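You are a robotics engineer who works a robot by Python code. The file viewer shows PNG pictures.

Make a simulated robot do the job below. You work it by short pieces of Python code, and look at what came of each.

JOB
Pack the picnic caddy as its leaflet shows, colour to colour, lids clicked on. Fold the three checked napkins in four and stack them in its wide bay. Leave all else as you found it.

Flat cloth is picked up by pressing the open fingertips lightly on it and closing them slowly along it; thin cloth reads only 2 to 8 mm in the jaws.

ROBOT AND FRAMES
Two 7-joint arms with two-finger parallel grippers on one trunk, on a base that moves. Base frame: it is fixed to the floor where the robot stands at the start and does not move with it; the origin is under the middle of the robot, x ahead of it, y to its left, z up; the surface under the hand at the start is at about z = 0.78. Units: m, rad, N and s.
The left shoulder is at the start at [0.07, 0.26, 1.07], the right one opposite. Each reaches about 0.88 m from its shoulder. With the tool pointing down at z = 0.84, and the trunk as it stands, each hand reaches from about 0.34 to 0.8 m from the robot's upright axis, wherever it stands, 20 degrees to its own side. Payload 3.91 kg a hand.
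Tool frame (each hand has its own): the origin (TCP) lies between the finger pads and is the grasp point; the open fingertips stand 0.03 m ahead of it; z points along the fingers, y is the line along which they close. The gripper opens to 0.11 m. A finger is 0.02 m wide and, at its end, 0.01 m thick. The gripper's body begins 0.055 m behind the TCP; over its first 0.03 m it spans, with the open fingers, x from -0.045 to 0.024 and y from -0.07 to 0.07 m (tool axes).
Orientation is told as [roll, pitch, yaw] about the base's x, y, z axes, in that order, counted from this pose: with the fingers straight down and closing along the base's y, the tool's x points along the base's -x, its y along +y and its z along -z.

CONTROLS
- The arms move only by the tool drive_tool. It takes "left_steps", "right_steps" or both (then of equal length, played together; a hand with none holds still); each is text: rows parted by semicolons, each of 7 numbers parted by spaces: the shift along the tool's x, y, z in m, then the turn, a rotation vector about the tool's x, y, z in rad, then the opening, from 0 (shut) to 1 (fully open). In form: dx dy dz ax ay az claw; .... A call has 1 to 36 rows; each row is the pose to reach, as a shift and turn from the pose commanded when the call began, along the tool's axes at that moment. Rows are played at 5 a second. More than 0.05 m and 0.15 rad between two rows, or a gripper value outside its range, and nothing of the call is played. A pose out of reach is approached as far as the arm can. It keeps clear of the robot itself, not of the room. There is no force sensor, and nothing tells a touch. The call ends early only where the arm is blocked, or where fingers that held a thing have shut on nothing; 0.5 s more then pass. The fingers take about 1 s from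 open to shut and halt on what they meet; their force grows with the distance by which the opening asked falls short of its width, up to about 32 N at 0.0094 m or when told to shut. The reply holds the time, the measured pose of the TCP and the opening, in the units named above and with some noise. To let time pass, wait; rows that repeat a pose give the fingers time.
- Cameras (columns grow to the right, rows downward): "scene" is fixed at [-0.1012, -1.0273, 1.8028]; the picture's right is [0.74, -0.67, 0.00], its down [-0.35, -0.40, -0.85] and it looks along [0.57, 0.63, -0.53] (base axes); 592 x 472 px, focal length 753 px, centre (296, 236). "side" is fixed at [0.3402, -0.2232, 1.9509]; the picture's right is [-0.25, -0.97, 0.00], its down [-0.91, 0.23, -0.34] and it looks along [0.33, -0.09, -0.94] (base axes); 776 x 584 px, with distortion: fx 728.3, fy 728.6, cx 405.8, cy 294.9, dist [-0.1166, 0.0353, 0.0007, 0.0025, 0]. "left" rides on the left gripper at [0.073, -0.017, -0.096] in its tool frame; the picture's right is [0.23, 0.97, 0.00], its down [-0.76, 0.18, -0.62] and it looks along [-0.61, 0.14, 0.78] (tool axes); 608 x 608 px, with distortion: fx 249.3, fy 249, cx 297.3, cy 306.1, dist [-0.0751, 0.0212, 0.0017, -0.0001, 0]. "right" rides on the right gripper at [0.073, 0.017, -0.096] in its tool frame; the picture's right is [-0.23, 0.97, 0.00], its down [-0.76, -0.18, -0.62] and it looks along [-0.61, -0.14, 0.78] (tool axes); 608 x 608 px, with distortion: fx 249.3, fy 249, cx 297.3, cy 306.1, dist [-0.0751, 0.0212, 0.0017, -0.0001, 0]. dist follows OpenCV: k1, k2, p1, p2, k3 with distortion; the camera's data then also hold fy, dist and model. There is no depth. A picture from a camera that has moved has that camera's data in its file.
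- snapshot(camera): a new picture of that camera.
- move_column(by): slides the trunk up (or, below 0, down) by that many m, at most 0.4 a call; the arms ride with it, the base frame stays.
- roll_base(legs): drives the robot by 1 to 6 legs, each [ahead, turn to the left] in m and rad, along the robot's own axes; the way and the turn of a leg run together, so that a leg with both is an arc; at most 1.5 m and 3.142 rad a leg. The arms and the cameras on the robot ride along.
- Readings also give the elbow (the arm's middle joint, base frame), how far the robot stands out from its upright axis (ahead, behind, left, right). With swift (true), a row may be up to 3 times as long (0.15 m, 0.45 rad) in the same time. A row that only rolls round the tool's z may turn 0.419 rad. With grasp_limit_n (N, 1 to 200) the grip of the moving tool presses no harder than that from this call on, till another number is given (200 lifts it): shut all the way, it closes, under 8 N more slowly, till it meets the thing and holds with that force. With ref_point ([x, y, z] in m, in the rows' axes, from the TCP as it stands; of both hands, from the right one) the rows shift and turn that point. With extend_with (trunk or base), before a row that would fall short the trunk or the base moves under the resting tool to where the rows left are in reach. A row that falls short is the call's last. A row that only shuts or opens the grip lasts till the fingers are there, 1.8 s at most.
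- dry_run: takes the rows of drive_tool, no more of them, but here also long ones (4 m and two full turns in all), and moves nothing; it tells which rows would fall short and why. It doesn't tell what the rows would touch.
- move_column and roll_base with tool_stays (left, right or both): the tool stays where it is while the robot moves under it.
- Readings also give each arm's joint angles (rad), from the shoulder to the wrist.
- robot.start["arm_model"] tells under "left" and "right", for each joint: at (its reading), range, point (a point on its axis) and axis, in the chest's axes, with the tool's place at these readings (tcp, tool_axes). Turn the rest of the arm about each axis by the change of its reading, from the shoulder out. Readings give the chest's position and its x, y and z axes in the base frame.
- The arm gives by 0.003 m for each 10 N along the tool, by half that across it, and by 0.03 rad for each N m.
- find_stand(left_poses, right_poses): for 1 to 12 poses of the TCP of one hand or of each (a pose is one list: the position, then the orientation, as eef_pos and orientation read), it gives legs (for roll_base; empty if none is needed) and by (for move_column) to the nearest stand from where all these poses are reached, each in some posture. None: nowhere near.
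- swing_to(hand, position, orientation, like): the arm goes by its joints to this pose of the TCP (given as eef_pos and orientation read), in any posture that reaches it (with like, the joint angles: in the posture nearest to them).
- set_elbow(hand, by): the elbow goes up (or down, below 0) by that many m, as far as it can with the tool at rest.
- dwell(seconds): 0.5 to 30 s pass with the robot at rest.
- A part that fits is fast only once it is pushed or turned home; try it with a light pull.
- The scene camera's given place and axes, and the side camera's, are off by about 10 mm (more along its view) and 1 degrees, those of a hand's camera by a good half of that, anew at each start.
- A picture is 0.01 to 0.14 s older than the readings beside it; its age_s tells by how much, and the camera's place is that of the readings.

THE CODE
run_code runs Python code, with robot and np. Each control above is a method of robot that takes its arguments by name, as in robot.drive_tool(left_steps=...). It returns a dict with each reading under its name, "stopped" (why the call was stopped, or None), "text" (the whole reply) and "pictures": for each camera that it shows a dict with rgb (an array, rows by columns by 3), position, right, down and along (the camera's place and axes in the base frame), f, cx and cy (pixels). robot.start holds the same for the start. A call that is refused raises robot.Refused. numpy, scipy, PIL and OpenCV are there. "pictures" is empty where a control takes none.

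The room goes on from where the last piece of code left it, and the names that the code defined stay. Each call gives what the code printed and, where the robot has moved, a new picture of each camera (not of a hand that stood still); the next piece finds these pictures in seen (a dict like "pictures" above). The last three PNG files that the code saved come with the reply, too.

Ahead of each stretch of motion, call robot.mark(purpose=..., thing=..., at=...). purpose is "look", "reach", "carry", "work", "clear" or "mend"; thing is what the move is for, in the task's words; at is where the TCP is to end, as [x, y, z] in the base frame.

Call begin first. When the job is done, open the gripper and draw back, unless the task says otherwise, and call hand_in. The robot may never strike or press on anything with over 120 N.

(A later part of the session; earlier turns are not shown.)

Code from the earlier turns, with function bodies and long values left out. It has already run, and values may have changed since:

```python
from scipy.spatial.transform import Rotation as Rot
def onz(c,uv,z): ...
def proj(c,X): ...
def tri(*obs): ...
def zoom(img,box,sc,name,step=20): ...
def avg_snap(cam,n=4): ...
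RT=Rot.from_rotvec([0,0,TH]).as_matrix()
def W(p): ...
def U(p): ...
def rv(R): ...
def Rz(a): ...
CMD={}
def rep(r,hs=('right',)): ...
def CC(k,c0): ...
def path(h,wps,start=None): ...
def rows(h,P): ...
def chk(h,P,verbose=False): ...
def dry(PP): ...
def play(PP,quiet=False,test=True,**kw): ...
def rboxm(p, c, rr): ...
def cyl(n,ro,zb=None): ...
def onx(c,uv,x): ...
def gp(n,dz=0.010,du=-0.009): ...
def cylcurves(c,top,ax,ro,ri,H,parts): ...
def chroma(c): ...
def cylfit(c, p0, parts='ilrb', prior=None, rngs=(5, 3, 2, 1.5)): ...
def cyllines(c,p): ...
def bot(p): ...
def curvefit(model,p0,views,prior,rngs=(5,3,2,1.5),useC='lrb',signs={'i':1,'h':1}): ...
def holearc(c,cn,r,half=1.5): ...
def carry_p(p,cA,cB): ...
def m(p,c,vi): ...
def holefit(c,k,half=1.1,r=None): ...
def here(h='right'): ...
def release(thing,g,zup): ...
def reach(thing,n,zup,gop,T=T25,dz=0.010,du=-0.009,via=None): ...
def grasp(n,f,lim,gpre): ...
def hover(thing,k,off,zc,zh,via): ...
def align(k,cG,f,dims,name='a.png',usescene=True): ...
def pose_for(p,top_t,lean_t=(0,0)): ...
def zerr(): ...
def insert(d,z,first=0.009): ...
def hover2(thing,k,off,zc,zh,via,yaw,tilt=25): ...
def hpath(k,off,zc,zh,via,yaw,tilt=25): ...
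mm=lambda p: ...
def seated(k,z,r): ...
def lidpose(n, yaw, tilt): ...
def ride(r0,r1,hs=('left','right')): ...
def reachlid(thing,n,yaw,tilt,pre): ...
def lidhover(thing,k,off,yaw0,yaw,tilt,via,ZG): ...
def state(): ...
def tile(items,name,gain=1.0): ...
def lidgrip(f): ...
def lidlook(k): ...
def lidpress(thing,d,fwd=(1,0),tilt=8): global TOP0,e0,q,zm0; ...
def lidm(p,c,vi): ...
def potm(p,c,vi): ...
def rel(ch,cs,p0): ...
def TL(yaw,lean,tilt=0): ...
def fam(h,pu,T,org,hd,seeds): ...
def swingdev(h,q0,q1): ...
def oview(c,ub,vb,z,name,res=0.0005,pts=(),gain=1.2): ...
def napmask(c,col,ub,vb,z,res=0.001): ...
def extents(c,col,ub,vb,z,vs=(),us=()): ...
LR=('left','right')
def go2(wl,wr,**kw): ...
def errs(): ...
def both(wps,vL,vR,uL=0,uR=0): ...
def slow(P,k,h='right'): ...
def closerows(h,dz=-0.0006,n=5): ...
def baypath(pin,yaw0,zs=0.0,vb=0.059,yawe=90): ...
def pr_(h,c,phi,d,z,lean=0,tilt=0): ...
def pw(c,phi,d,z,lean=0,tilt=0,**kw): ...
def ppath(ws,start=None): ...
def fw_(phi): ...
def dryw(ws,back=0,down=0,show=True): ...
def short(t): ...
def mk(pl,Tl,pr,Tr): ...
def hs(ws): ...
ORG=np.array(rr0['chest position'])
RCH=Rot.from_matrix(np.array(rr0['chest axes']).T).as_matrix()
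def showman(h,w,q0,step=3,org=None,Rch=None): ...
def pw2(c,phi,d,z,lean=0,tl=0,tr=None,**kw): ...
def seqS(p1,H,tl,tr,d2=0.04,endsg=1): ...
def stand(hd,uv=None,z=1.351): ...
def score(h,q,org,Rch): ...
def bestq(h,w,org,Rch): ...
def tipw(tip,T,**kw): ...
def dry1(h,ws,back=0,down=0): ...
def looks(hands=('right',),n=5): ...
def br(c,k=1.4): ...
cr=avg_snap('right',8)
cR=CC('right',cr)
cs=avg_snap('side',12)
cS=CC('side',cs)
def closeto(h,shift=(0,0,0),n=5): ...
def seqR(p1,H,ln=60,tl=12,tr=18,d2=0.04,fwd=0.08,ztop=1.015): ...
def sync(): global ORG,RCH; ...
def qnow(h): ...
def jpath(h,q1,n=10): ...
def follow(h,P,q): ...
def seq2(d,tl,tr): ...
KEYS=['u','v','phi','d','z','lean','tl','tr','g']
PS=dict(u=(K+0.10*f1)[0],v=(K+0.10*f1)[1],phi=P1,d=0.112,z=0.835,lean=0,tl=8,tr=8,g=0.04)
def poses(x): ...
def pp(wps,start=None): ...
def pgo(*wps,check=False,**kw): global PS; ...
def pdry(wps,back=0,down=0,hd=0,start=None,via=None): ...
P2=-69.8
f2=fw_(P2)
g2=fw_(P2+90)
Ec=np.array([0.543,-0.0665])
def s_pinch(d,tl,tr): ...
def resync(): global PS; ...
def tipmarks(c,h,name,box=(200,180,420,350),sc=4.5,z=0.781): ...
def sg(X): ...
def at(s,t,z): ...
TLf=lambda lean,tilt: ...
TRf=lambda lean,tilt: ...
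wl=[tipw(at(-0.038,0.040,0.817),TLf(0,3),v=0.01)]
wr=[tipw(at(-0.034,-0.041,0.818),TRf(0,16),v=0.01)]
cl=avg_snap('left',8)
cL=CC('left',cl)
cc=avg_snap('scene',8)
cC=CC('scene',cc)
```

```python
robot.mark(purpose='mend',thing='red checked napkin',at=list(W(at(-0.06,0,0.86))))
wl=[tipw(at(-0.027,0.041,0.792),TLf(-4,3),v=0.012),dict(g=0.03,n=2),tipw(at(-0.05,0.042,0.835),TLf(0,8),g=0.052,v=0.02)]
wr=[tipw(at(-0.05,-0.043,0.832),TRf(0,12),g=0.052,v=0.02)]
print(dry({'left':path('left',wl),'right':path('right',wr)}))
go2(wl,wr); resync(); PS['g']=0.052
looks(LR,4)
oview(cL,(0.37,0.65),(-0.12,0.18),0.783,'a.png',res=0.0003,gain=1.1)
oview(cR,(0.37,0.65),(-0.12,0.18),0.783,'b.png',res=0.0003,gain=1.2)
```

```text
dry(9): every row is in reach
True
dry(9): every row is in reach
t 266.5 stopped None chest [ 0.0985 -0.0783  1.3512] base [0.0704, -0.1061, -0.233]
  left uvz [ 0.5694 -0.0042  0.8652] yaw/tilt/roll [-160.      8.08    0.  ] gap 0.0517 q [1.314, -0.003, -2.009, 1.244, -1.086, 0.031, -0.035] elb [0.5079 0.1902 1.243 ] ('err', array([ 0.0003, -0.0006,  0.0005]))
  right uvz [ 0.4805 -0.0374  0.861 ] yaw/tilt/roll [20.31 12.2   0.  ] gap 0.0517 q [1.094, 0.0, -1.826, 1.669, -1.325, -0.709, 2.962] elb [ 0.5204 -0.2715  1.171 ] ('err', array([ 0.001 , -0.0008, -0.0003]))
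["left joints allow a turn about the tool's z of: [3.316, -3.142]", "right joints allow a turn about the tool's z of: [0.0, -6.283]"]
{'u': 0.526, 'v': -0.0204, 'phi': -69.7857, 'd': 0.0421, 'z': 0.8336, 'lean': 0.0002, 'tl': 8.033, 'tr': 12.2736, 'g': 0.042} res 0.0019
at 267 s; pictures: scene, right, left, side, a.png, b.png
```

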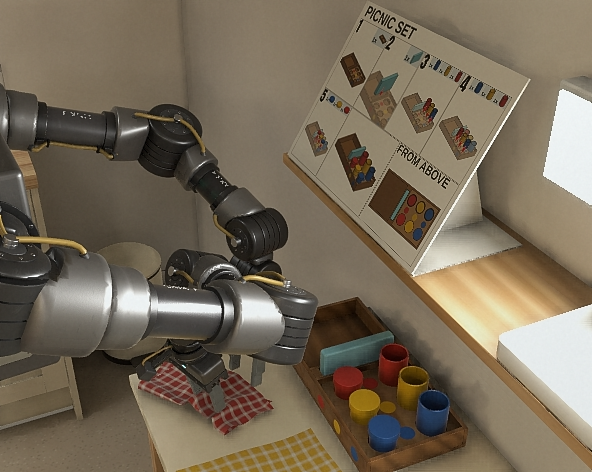

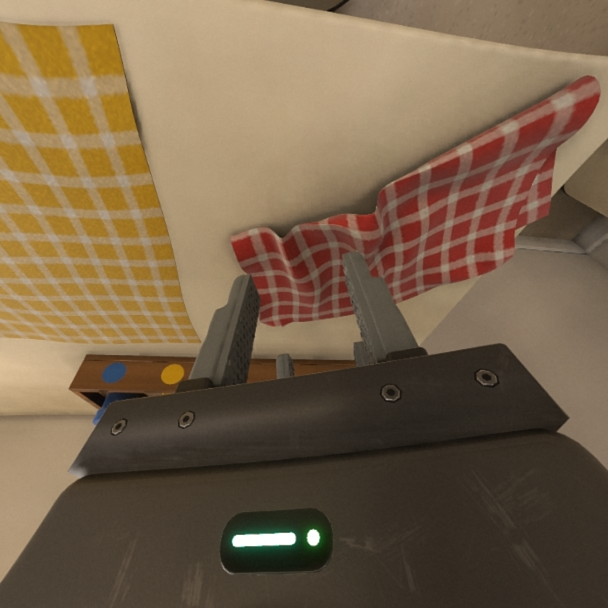

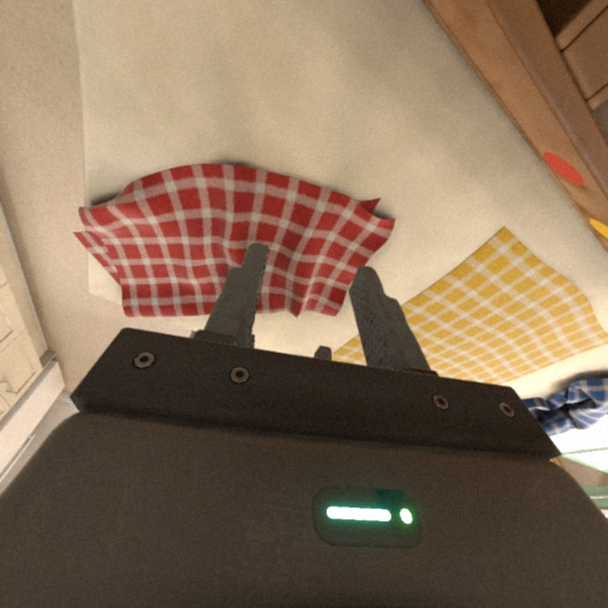

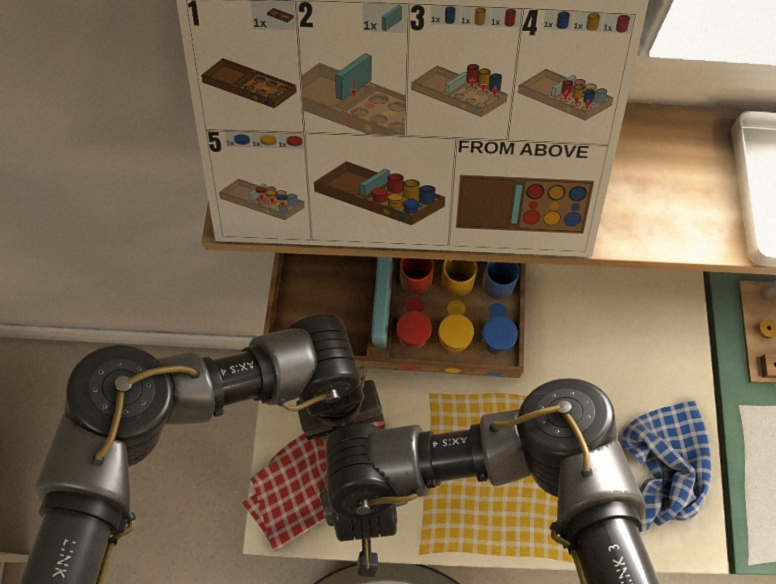

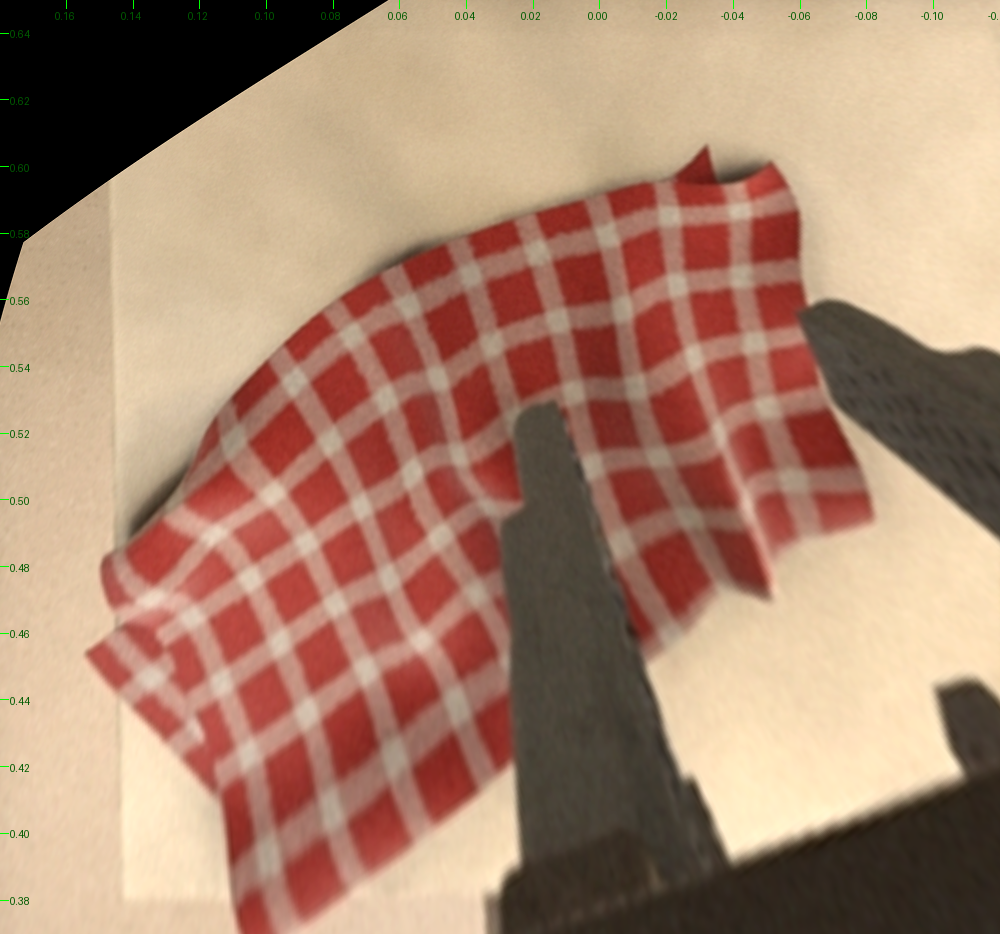

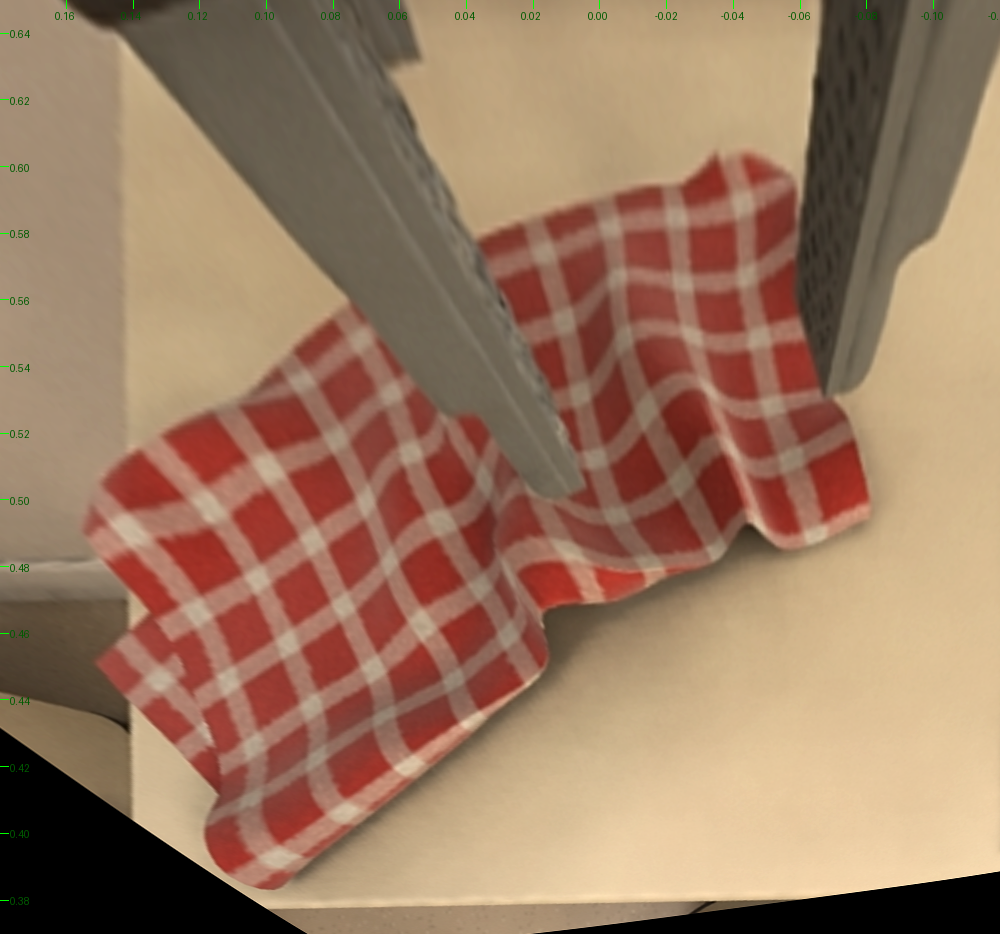

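```python
zoom(br(cl,1.2),(65,150,225,270),7,'a.png',10)
zoom(br(cl,1.2),(300,175,410,275),9,'b.png',10)
zoom(br(cs,1.7),(235,425,335,555),8,'c.png',10)
```

```text
at 267 s; pictures: a.png, b.png, c.png
```

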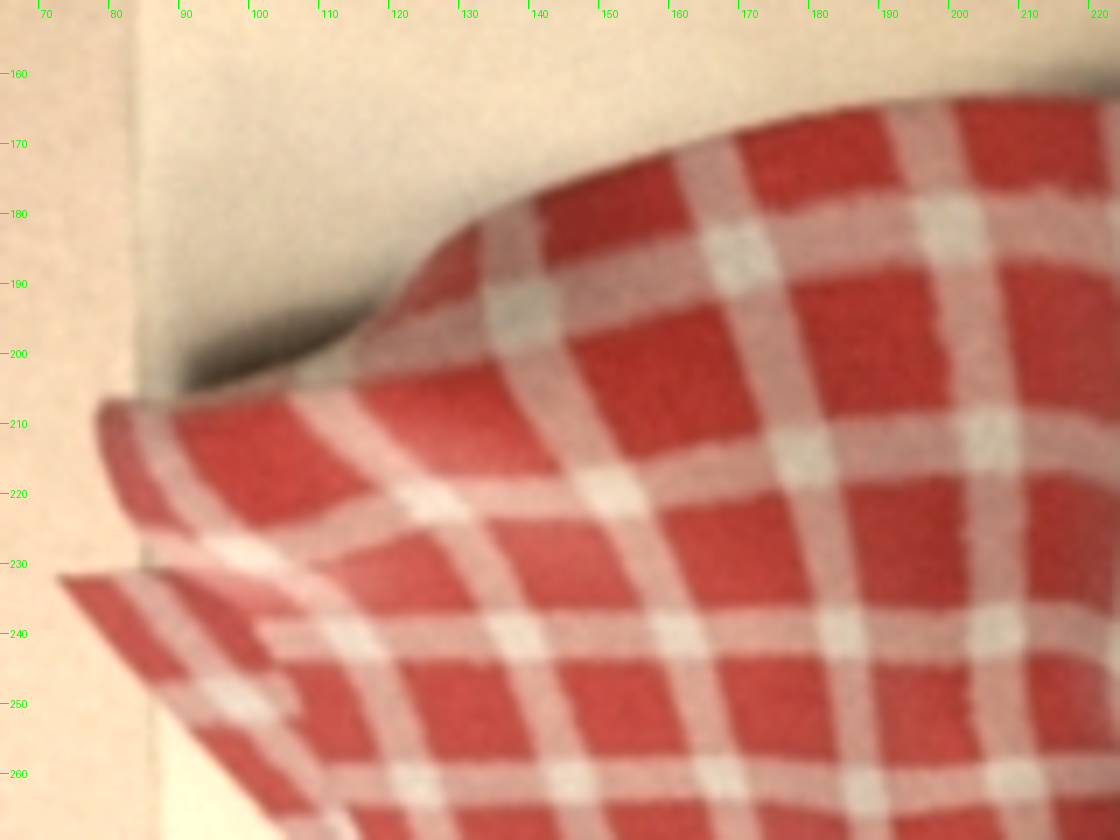

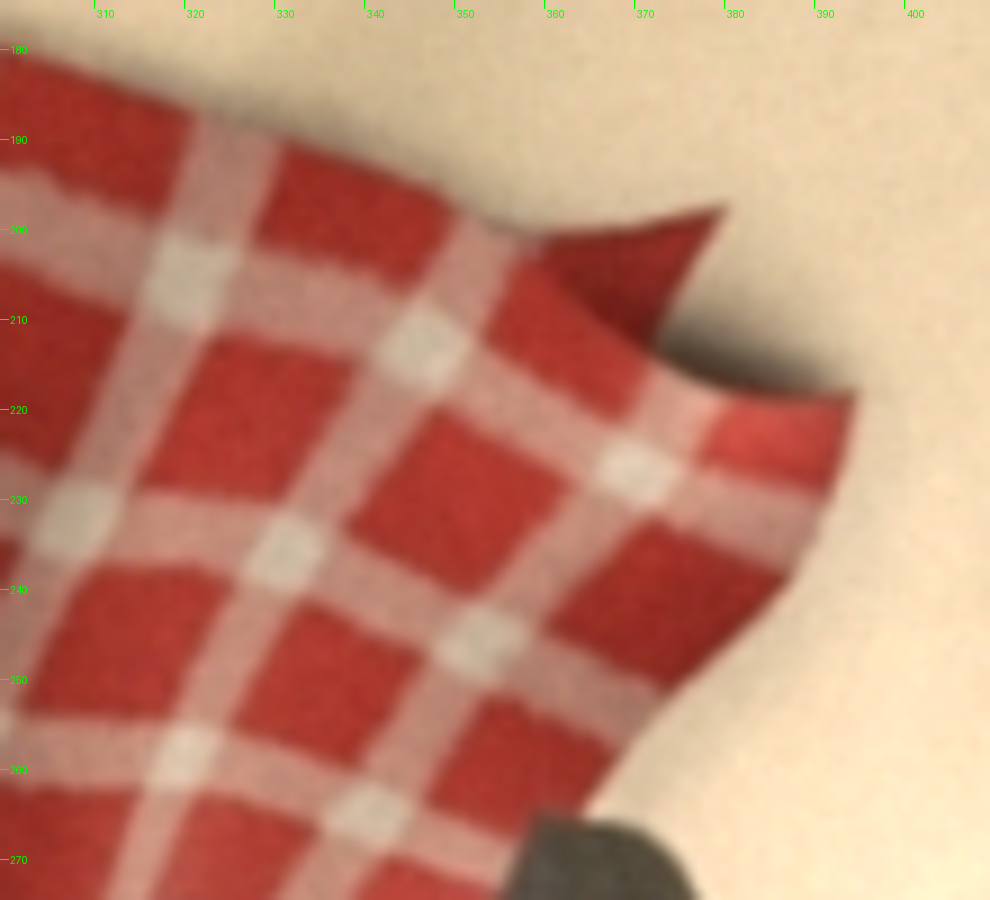

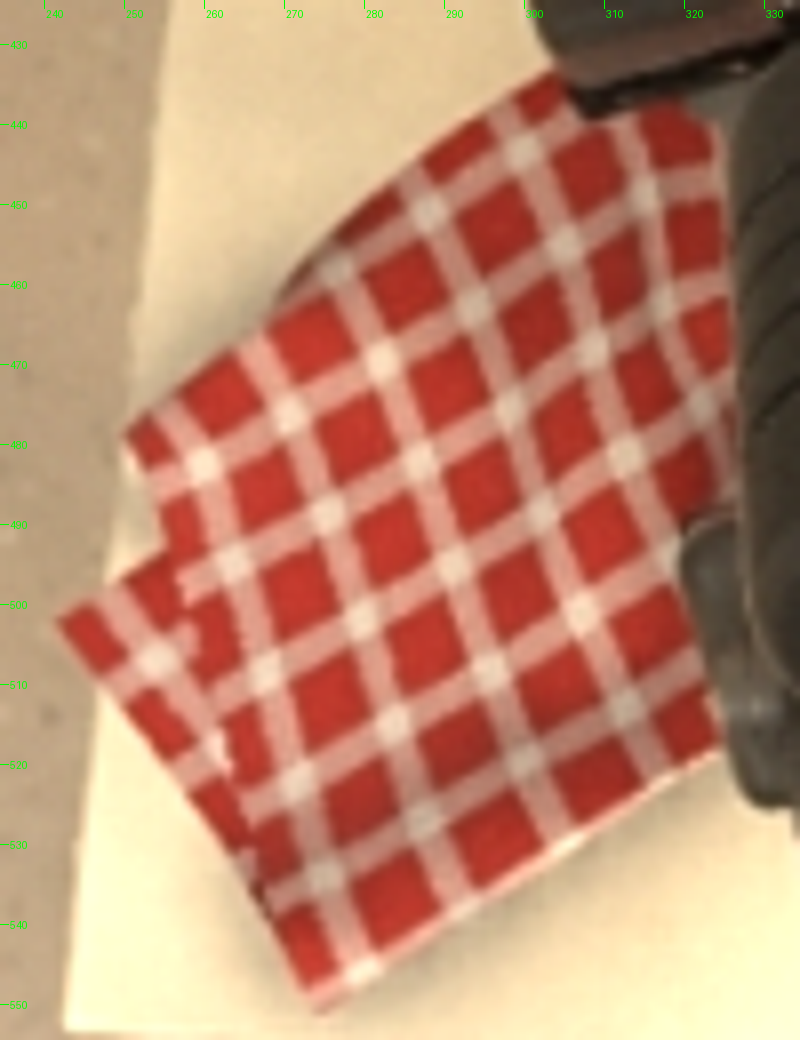

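```python
zoom(br(cc,1.5),(215,375,285,440),13,'a.png',10)
zoom(br(cr,1.3),(225,215,325,335),8,'b.png',10)
zoom(br(cr,1.3),(440,130,600,290),6,'c.png',10)
```

```text
at 267 s; pictures: a.png, b.png, c.png
```

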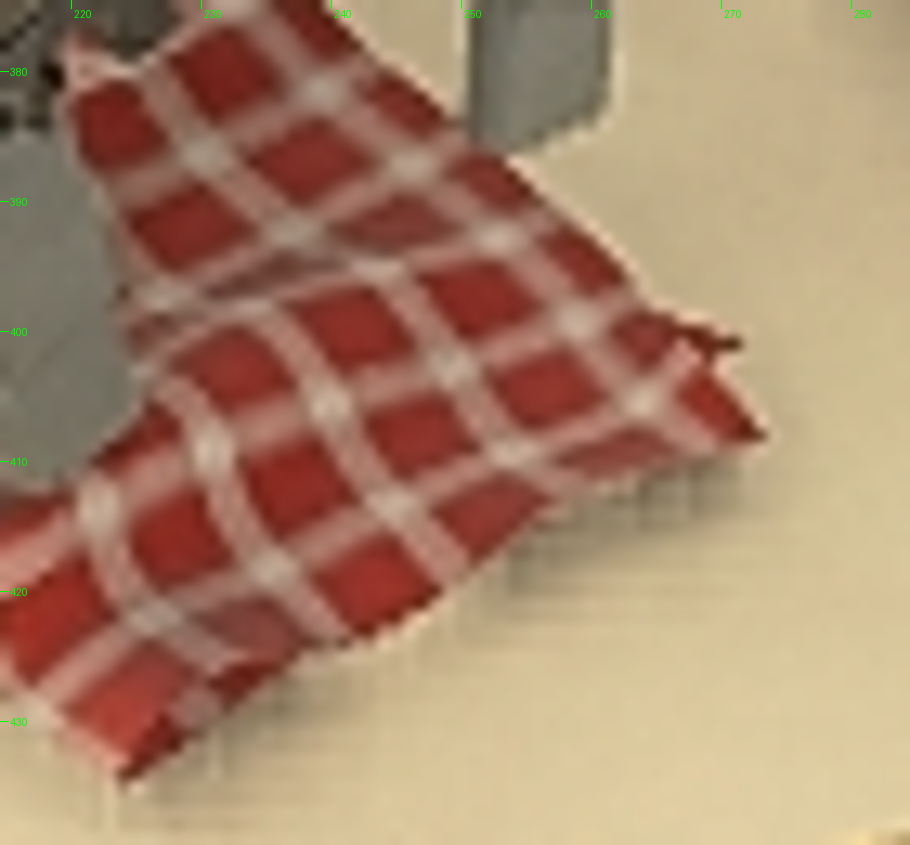

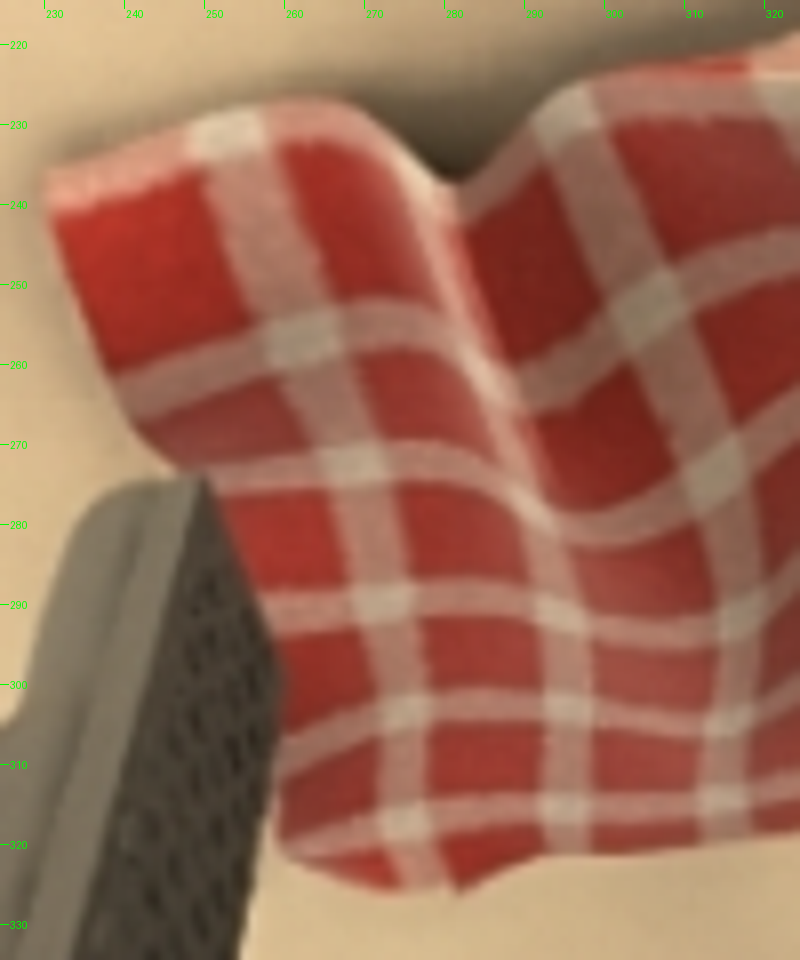

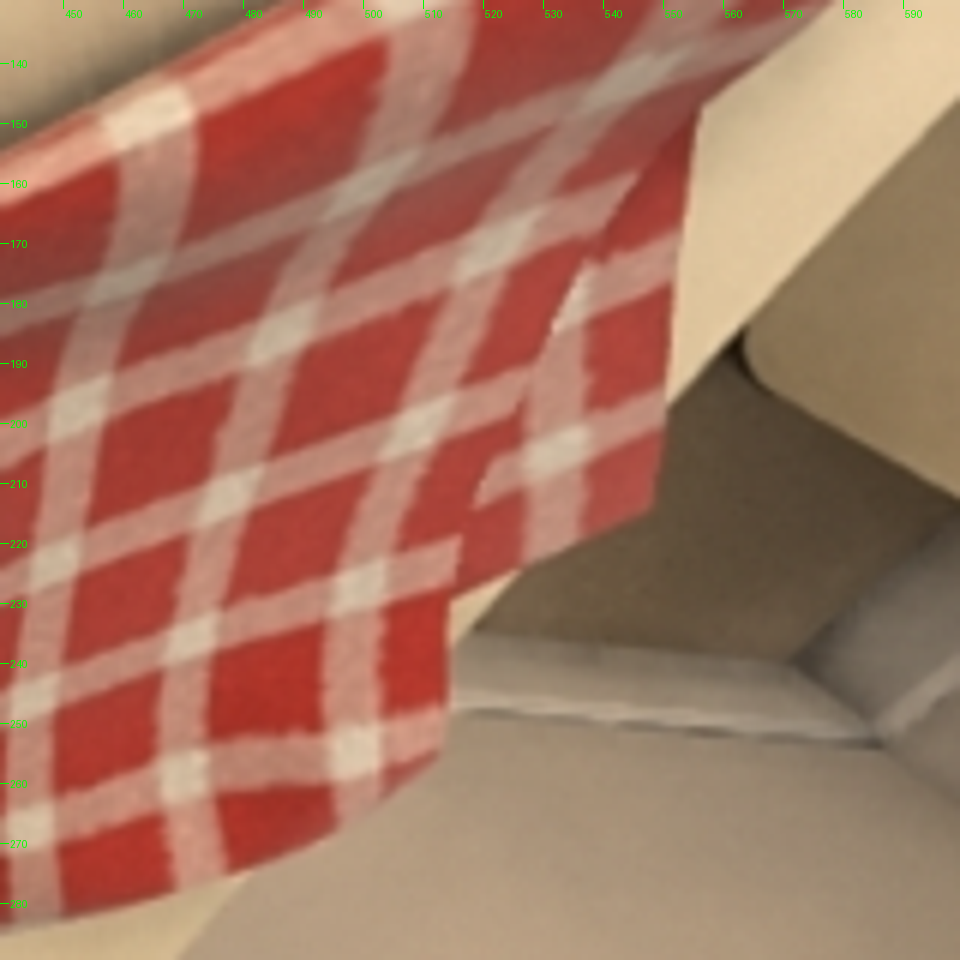

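```python
for nm,o in [('R corner',[(cL,(394.7,217.7)),(cC,(273.5,408))]),('R x11',[(cL,(370.5,226.7)),(cC,(264,405.5)),(cR,(275,317))]),('R edge1',[(cL,(376,215.5)),(cC,(267.5,401.5))]),('R x12',[(cL,(353,246)),(cC,(254,409.5))]),('R x21',[(cL,(346.5,213)),(cC,(259,399))]),('bottom R',[(cL,(380.5,197)),(cC,(271.5,401))]),
   ('L x(2,1)',[(cL,(98.5,228.5)),(cS,(259.8,483)),(cR,(499.5,228))]),('L x(1,1)',[(cL,(85,207.5)),(cR,(499,254.5))]),('L x(1,2)',[(cL,(110,203)),(cR,(470,258.5))]),('L x(2,2)',[(cL,(126,221)),(cS,(270.5,476))]),('L corner',[(cS,(250,479.5)),(cR,(512,256.5))]),('bottom L',[(cL,(72.5,232)),(cS,(241.3,502))])]:
    X,e=tri(*[(c,np.array(a,float)) for c,a in o]); print(nm,U(X).round(4),e)
```

```text
R corner [ 0.603  -0.0535  0.7797] [0.0018, 0.0018]
R x11 [ 0.5884 -0.0428  0.7826] [0.0017, 0.0015, 0.0003]
R edge1 [ 0.5975 -0.0383  0.785 ] [0.0014, 0.0014]
R x12 [ 0.568  -0.0438  0.7813] [0.0016, 0.0016]
R x21 [ 0.5864 -0.0218  0.7812] [0.0017, 0.0017]
bottom R [ 0.6074 -0.0343  0.7787] [0.0012, 0.0012]
L x(2,1) [0.476  0.1311 0.7812] [0.0062, 0.0088, 0.0079]
L x(1,1) [0.4891 0.1412 0.7857] [0.0023, 0.0023]
L x(1,2) [0.5    0.1256 0.7803] [0.004, 0.004]
L x(2,2) [0.4961 0.1131 0.7902] [0.0, 0.0]
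L corner [0.4873 0.1451 0.7901] [0.0011, 0.0011]
bottom L [0.4534 0.1555 0.7823] [0.0002, 0.0002]
at 267 s; pictures: none, as the robot has not moved
```

```python
def TF(h,phi,lean,tilt): return Rz(np.radians(phi))@TL(-90 if h=='left' else 90,lean,tilt)
cLp=np.array([0.4895,0.129]); cRp=np.array([0.5912,-0.0437])
def seqRe(p1):
    f=fw_(p1); S=np.array([0.635,0.025]); Hh=np.array([0.508,-0.008]); p2=p1-90
    ws=[pw2((0.53,0.02),-20,0.075,0.835,0,8,9),{'left':tipw(np.r_[cLp,0.80],TF('left',40,-2,4)),'right':tipw(np.r_[cRp,0.80],TF('right',12,-3,4))},
        {'left':tipw(np.r_[cLp,0.78],TF('left',40,-2,4)),'right':tipw(np.r_[cRp,0.78],TF('right',12,-3,4))},
        pw2((0.55,0.035),24,0.102,0.86,15,5),pw2((0.59,0.03),18,0.105,0.94,35,5),pw2(S,p1,0.109,1.016,52,5),pw2(S-0.07*f,p1,0.109,1.0,42,5),pw2(Hh,p1,0.109,0.955,30,5),pw2(Hh-0.068*f,p1,0.109,0.897,16,5),
        pw2(Hh+0.01*f,p1,0.109,0.85,0,5),pw2(Hh+0.035*f,p1,0.109,0.796,-10,5),pw2(Hh+0.035*f,p1,0.11,0.835,0,8),pw2(Hh+0.02*f,p1-45,0.075,0.835,0,11),pw2(Hh,p2,0.04,0.806,0,14,10),pw2(Hh,p2,0.04,0.782,0,14,10),
        pw2(Hh+[0.02,0.01],p2+12,0.04,0.84,3,14,12),pw2(Hh+[0.06,0.04],p2+50,0.04,0.90,18,14,12),pw2((0.61,0.06),0,0.04,0.92,30,16,10)]
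    return ws
def dryst(ws,back=0,hd=0,down=0):
    Rb=Rz(np.radians(-hd)); o=np.r_[ORG[:2],0]; off=RCH[:,0]*back+[0,0,down]
    PP={h:[(Rb@(W(np.array(w[h]['p']))-o+off)+o,Rb@RT@w[h]['T'],0.4) for w in ws] for h in LR}
    try: return short(robot.dry_run(**{h+'_steps':rows(h,P) for h,P in PP.items()})['text'])
    except robot.Refused as e: return 'REFUSED '+str(e)
for p1 in (15,20):
    for back,hd in ((0.03,0),(0.05,0),(0.05,3)): print(p1,back,hd,dryst(seqRe(p1),back,hd))
```

```text
15 0.03 0 OK
15 0.05 0 OK
15 0.05 3 OK
20 0.03 0 OK
20 0.05 0 OK
20 0.05 3 OK
at 267 s; pictures: scene, side
```

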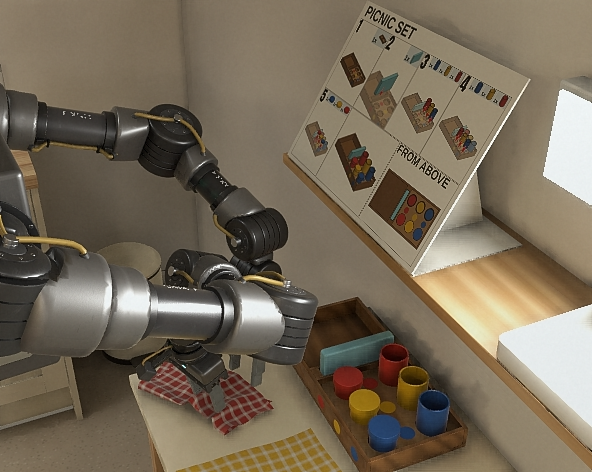

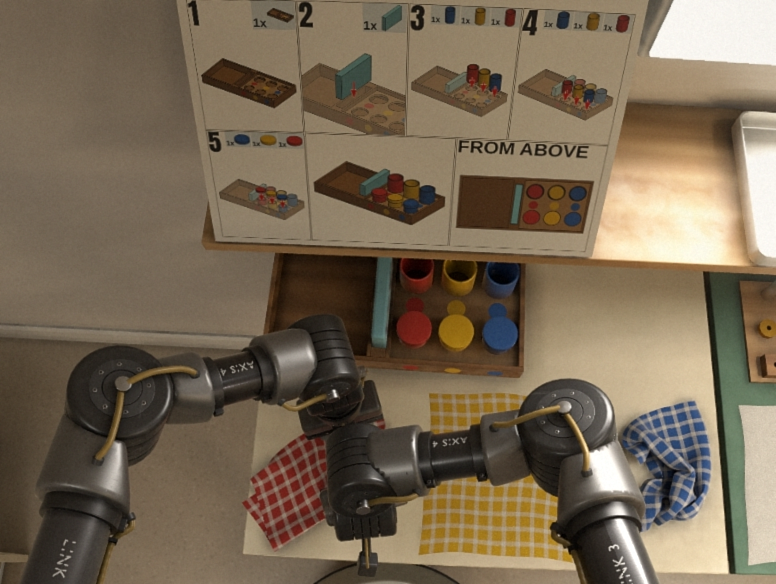

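```python
t=dryst(seqRe(15),0,0); print('no roll:',t)
robot.mark(purpose='mend',thing='red checked napkin',at=list(W((0.54,0.04,0.83))))
if t!='OK':
    r=robot.roll_base(legs=[[-0.035,0.0]]); rep(r,LR); resync(); PS['g']=0.052
def blend(PP,final=None,first=False):
    """bend a pair path so that it ends at each hand's own pose (final) and starts from the commanded one (first)"""
    out={}
    for h,P in PP.items():
        n=len(P); Q=[]
        if final: dp=W(final[h]['p'])-P[-1][0]; dr=rv(RT@final[h]['T']@P[-1][1].T)
        if first: p0,T0=poses(np.array([PS[k] for k in KEYS]))[h]; ep=CMD[h][0]-W(p0); er=rv(CMD[h][1]@(RT@T0).T)
        for i,(p,R,g) in enumerate(P):
            a=(i+1)/n; a=a*a*(3-2*a)
            if final: p=p+a*dp; R=Rot.from_rotvec(a*dr).as_matrix()@R
            if first: p=p+(1-a)*ep; R=Rot.from_rotvec((1-a)*er).as_matrix()@R
            Q.append((p,R,g))
        out[h]=Q
    return out
PP,st=pp([dict(c=(0.53,0.02),phi=-20,d=0.08,z=0.833,tl=8,tr=8,r=0.5),dict(c=(cLp+cRp)/2,phi=29,d=0.10,z=0.812,lean=-2.5,tl=4,tr=4,g=0.033,s=0.025)])
PP=blend(PP,{'left':tipw(np.r_[cLp,0.812],TF('left',40,-2,4)),'right':tipw(np.r_[cRp,0.808],TF('right',12,-3,4))})
for h in LR: chk(h,PP[h])
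play(PP); PS=st; sync()
looks(LR,3); tipmarks(cL,'left','a.png'); tipmarks(cR,'right','b.png')
```

```text
no roll: l[6,7] joint 3, 5 at its end 0.007/0.035
t 268.1 stopped None chest [ 0.0664 -0.0809  1.3511] base [0.034, -0.0942, -0.233]
  left uvz [ 0.5363 -0.0069  0.8638] yaw/tilt/roll [-160.      8.19   -0.17] gap 0.0517 q [1.314, -0.007, -2.009, 1.241, -1.087, 0.033, -0.035] elb [0.4734 0.1861 1.242 ] ('err', array([-0.0331, -0.0027, -0.0014]))
  right uvz [ 0.4473 -0.0395  0.86  ] yaw/tilt/roll [20.31 11.8   0.11] gap 0.0517 q [1.094, -0.002, -1.822, 1.665, -1.325, -0.703, 2.958] elb [ 0.4853 -0.2737  1.171 ] ('err', array([-0.0332, -0.0021, -0.001 ]))
{'u': 0.4926, 'v': -0.0228, 'phi': -69.8521, 'd': 0.0422, 'z': 0.8324, 'lean': -0.1412, 'tl': 8.1507, 'tr': 11.8637, 'g': 0.052} res 0.0017
rows 18 bad [] margin 0.39 shelf 0.078 elbow z 1.21
rows 18 bad [] margin 0.12 shelf 0.067 elbow z 1.17
dry(18): every row is in reach
t 272.7 stopped None chest [ 0.064  -0.0815  1.3512] base [0.0341, -0.0943, -0.233]
  left uvz [0.4872 0.1309 0.8425] yaw/tilt/roll [-49.76   3.78  -2.01] gap 0.0326 q [1.058, 0.483, -1.655, 1.646, -1.187, -0.449, 1.684] elb [0.3979 0.3591 1.177 ] ('err', array([-0.0017, -0.0004,  0.0006]))
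  right uvz [ 0.5912 -0.0454  0.8388] yaw/tilt/roll [101.5    4.01   2.98] gap 0.0326 q [1.267, -0.115, -2.07, 0.923, -0.993, 0.103, 1.012] elb [ 0.4999 -0.2319  1.2261] ('err', array([-0.0019,  0.    ,  0.0009]))
["left joints allow a turn about the tool's z of: [5.061, -1.396]", "right joints allow a turn about the tool's z of: [3.316, -4.363]"]
at 273 s; pictures: scene, right, left, side, a.png, b.png
```

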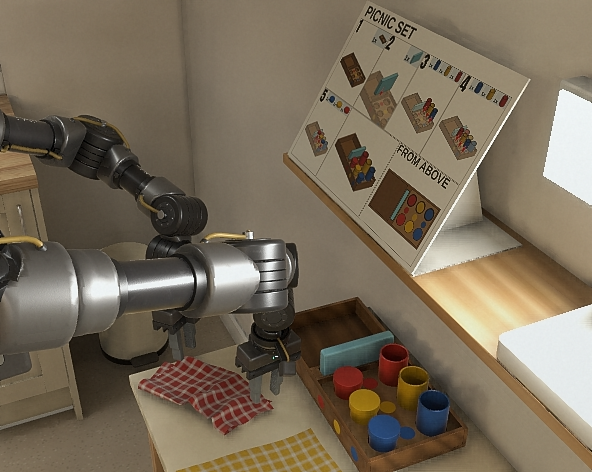

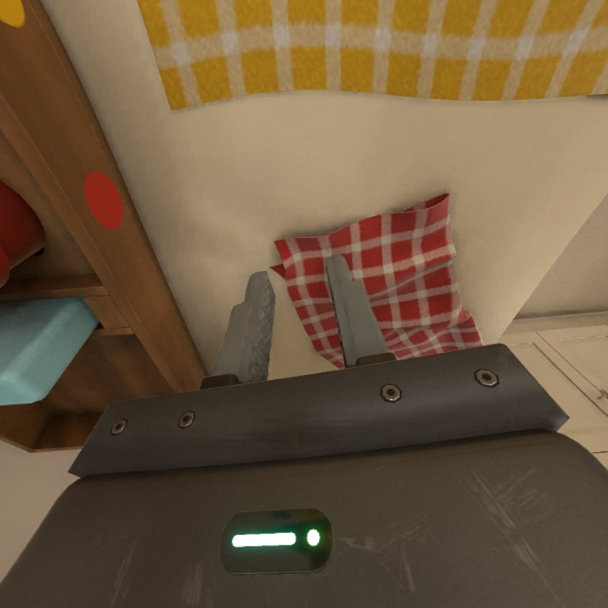

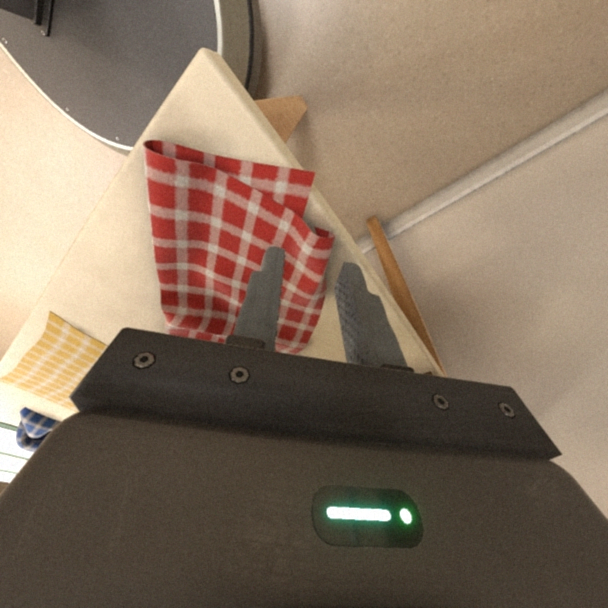

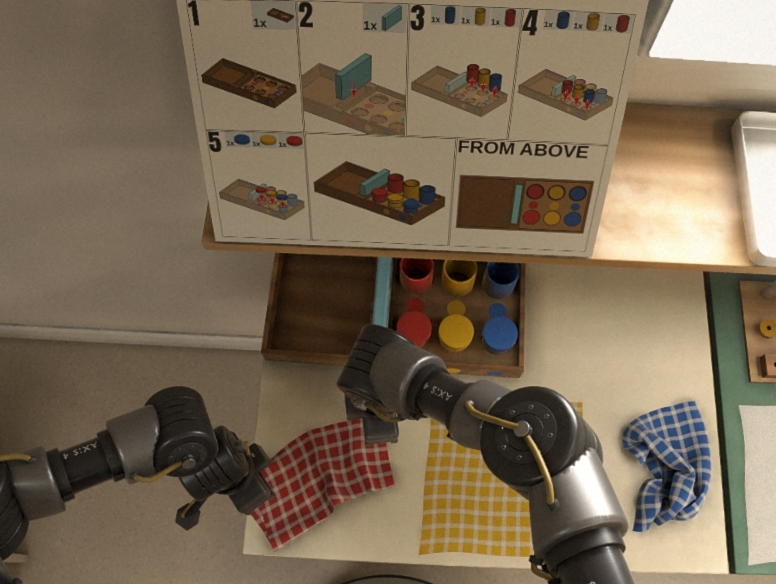

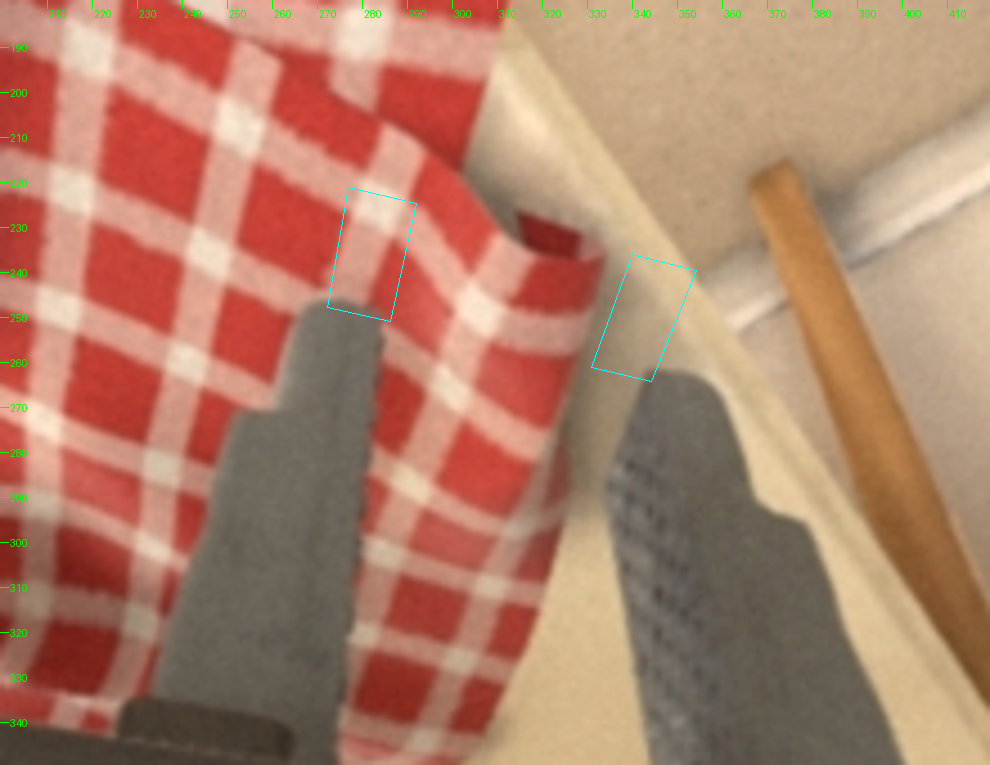

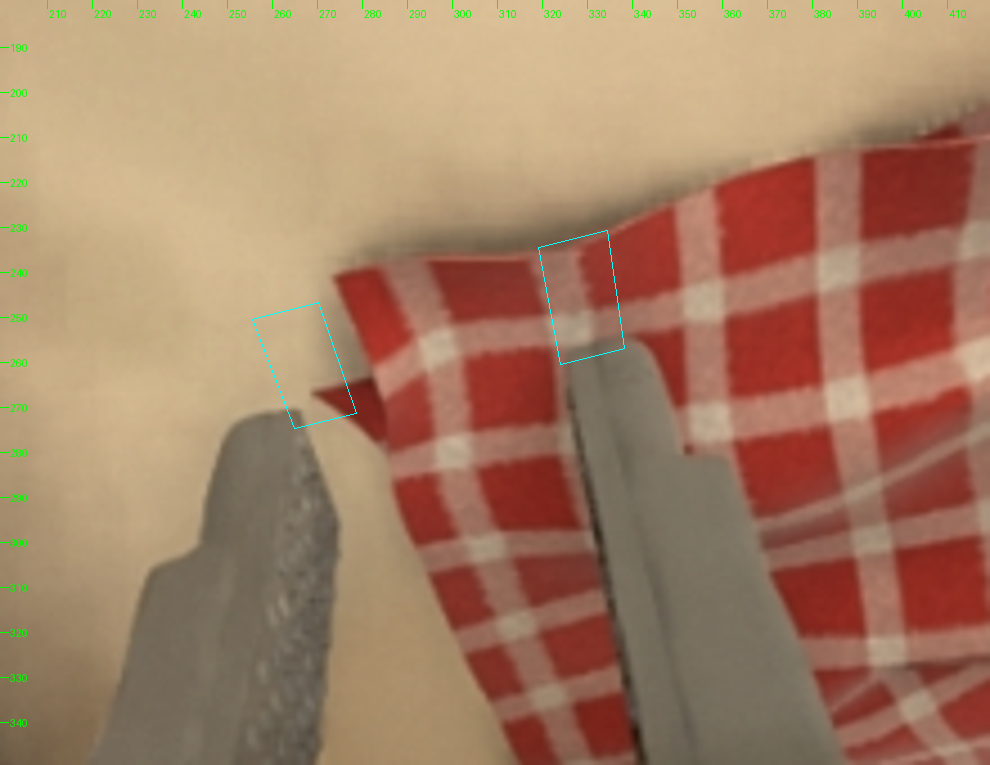

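```python
fL=fw_(40); fR=fw_(12)
cLp2=cLp+0.003*fL+0.001*fw_(130); cRp2=cRp-0.001*fw_(102)
robot.mark(purpose='mend',thing='red checked napkin',at=list(W((0.54,0.04,0.81))))
go2([tipw(np.r_[cLp2,0.7802],TF('left',40,0,4),g=0.034,v=0.008)],[tipw(np.r_[cRp2,0.7798],TF('right',12,-1,4),g=0.033,v=0.008)])
def close2(sl,sr,n=7):
    return play({'left':closeto('left',np.r_[sl,-0.0004],n),'right':closeto('right',np.r_[sr,-0.0004],n)},test=False)
close2(-0.007*fL,-0.008*fR)
resync(); PS['g']=0
PP,st=pp([dict(c=(0.54,0.038),phi=27,d=0.101,z=0.82,lean=5,tl=5,tr=5,s=0.012)]); PP=blend(PP,first=True)
play(PP); PS=st; sync()
looks(LR,3)
tile([(cl,(200,150,410,320),3.2),(cr,(230,170,440,340),3.2)],'a.png',1.2)
```

```text
dry(5): every row is in reach
t 274.2 stopped None chest [ 0.0634 -0.0819  1.3519] base [0.0341, -0.0943, -0.233]
  left uvz [0.4884 0.1328 0.8121] yaw/tilt/roll [-49.88   4.18   0.17] gap 0.0326 q [1.021, 0.464, -1.707, 1.574, -1.087, -0.494, 1.614] elb [0.3938 0.3525 1.164 ] ('err', array([-0.0014, -0.0005,  0.002 ]))
  right uvz [ 0.5899 -0.0468  0.8115] yaw/tilt/roll [101.84   4.01   0.69] gap 0.0326 q [1.225, -0.129, -2.133, 0.888, -0.908, 0.08, 1.014] elb [ 0.4933 -0.2278  1.21  ] ('err', array([-0.0024, -0.0002,  0.0018]))
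["left joints allow a turn about the tool's z of: [4.887, -1.571]", "right joints allow a turn about the tool's z of: [3.665, -4.363]"]
t 276.3 stopped None chest [ 0.0635 -0.0815  1.3517] base [0.0341, -0.0943, -0.233]
  left uvz [0.4837 0.1286 0.812 ] yaw/tilt/roll [-50.11   4.01   0.  ] gap 0.002 q [1.018, 0.457, -1.705, 1.587, -1.098, -0.503, 1.63] elb [0.3935 0.3503 1.163 ] ('err', array([-0.0007, -0.0002,  0.0023]))
  right uvz [ 0.5824 -0.0478  0.8117] yaw/tilt/roll [102.01   3.78   0.69] gap 0.0017 q [1.227, -0.115, -2.124, 0.939, -0.913, 0.049, 1.033] elb [ 0.4952 -0.2335  1.211 ] ('err', array([-0.0022,  0.0004,  0.0024]))
["left joints allow a turn about the tool's z of: [4.887, -1.571]", "right joints allow a turn about the tool's z of: [3.491, -4.363]"]
{'u': 0.5329, 'v': 0.0403, 'phi': 27.6039, 'd': 0.099, 'z': 0.7819, 'lean': -0.3549, 'tl': 4.0474, 'tr': 3.9256, 'g': 0.033} res 0.0271
dry(4): every row is in reach
t 277.6 stopped None chest [ 0.0639 -0.0816  1.3517] base [0.0341, -0.0943, -0.233]
  left uvz [0.49   0.1289 0.8486] yaw/tilt/roll [-63.17   4.98   4.87] gap 0.002 q [1.089, 0.48, -1.724, 1.723, -1.147, -0.562, 1.527] elb [0.4033 0.3588 1.185 ] ('err', array([-0.0007, -0.0002, -0.0012]))
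  right uvz [ 0.5845 -0.0561  0.849 ] yaw/tilt/roll [117.2    5.33  -5.1 ] gap 0.0017 q [1.332, -0.007, -2.128, 1.22, -0.846, -0.058, 0.894] elb [ 0.5166 -0.2727  1.246 ] ('err', array([-0.0003, -0.0006, -0.0008]))
["left joints allow a turn about the tool's z of: [4.712, -1.571]", "right joints allow a turn about the tool's z of: [3.491, -4.189]"]
at 278 s; pictures: scene, right, left, side, a.png
```

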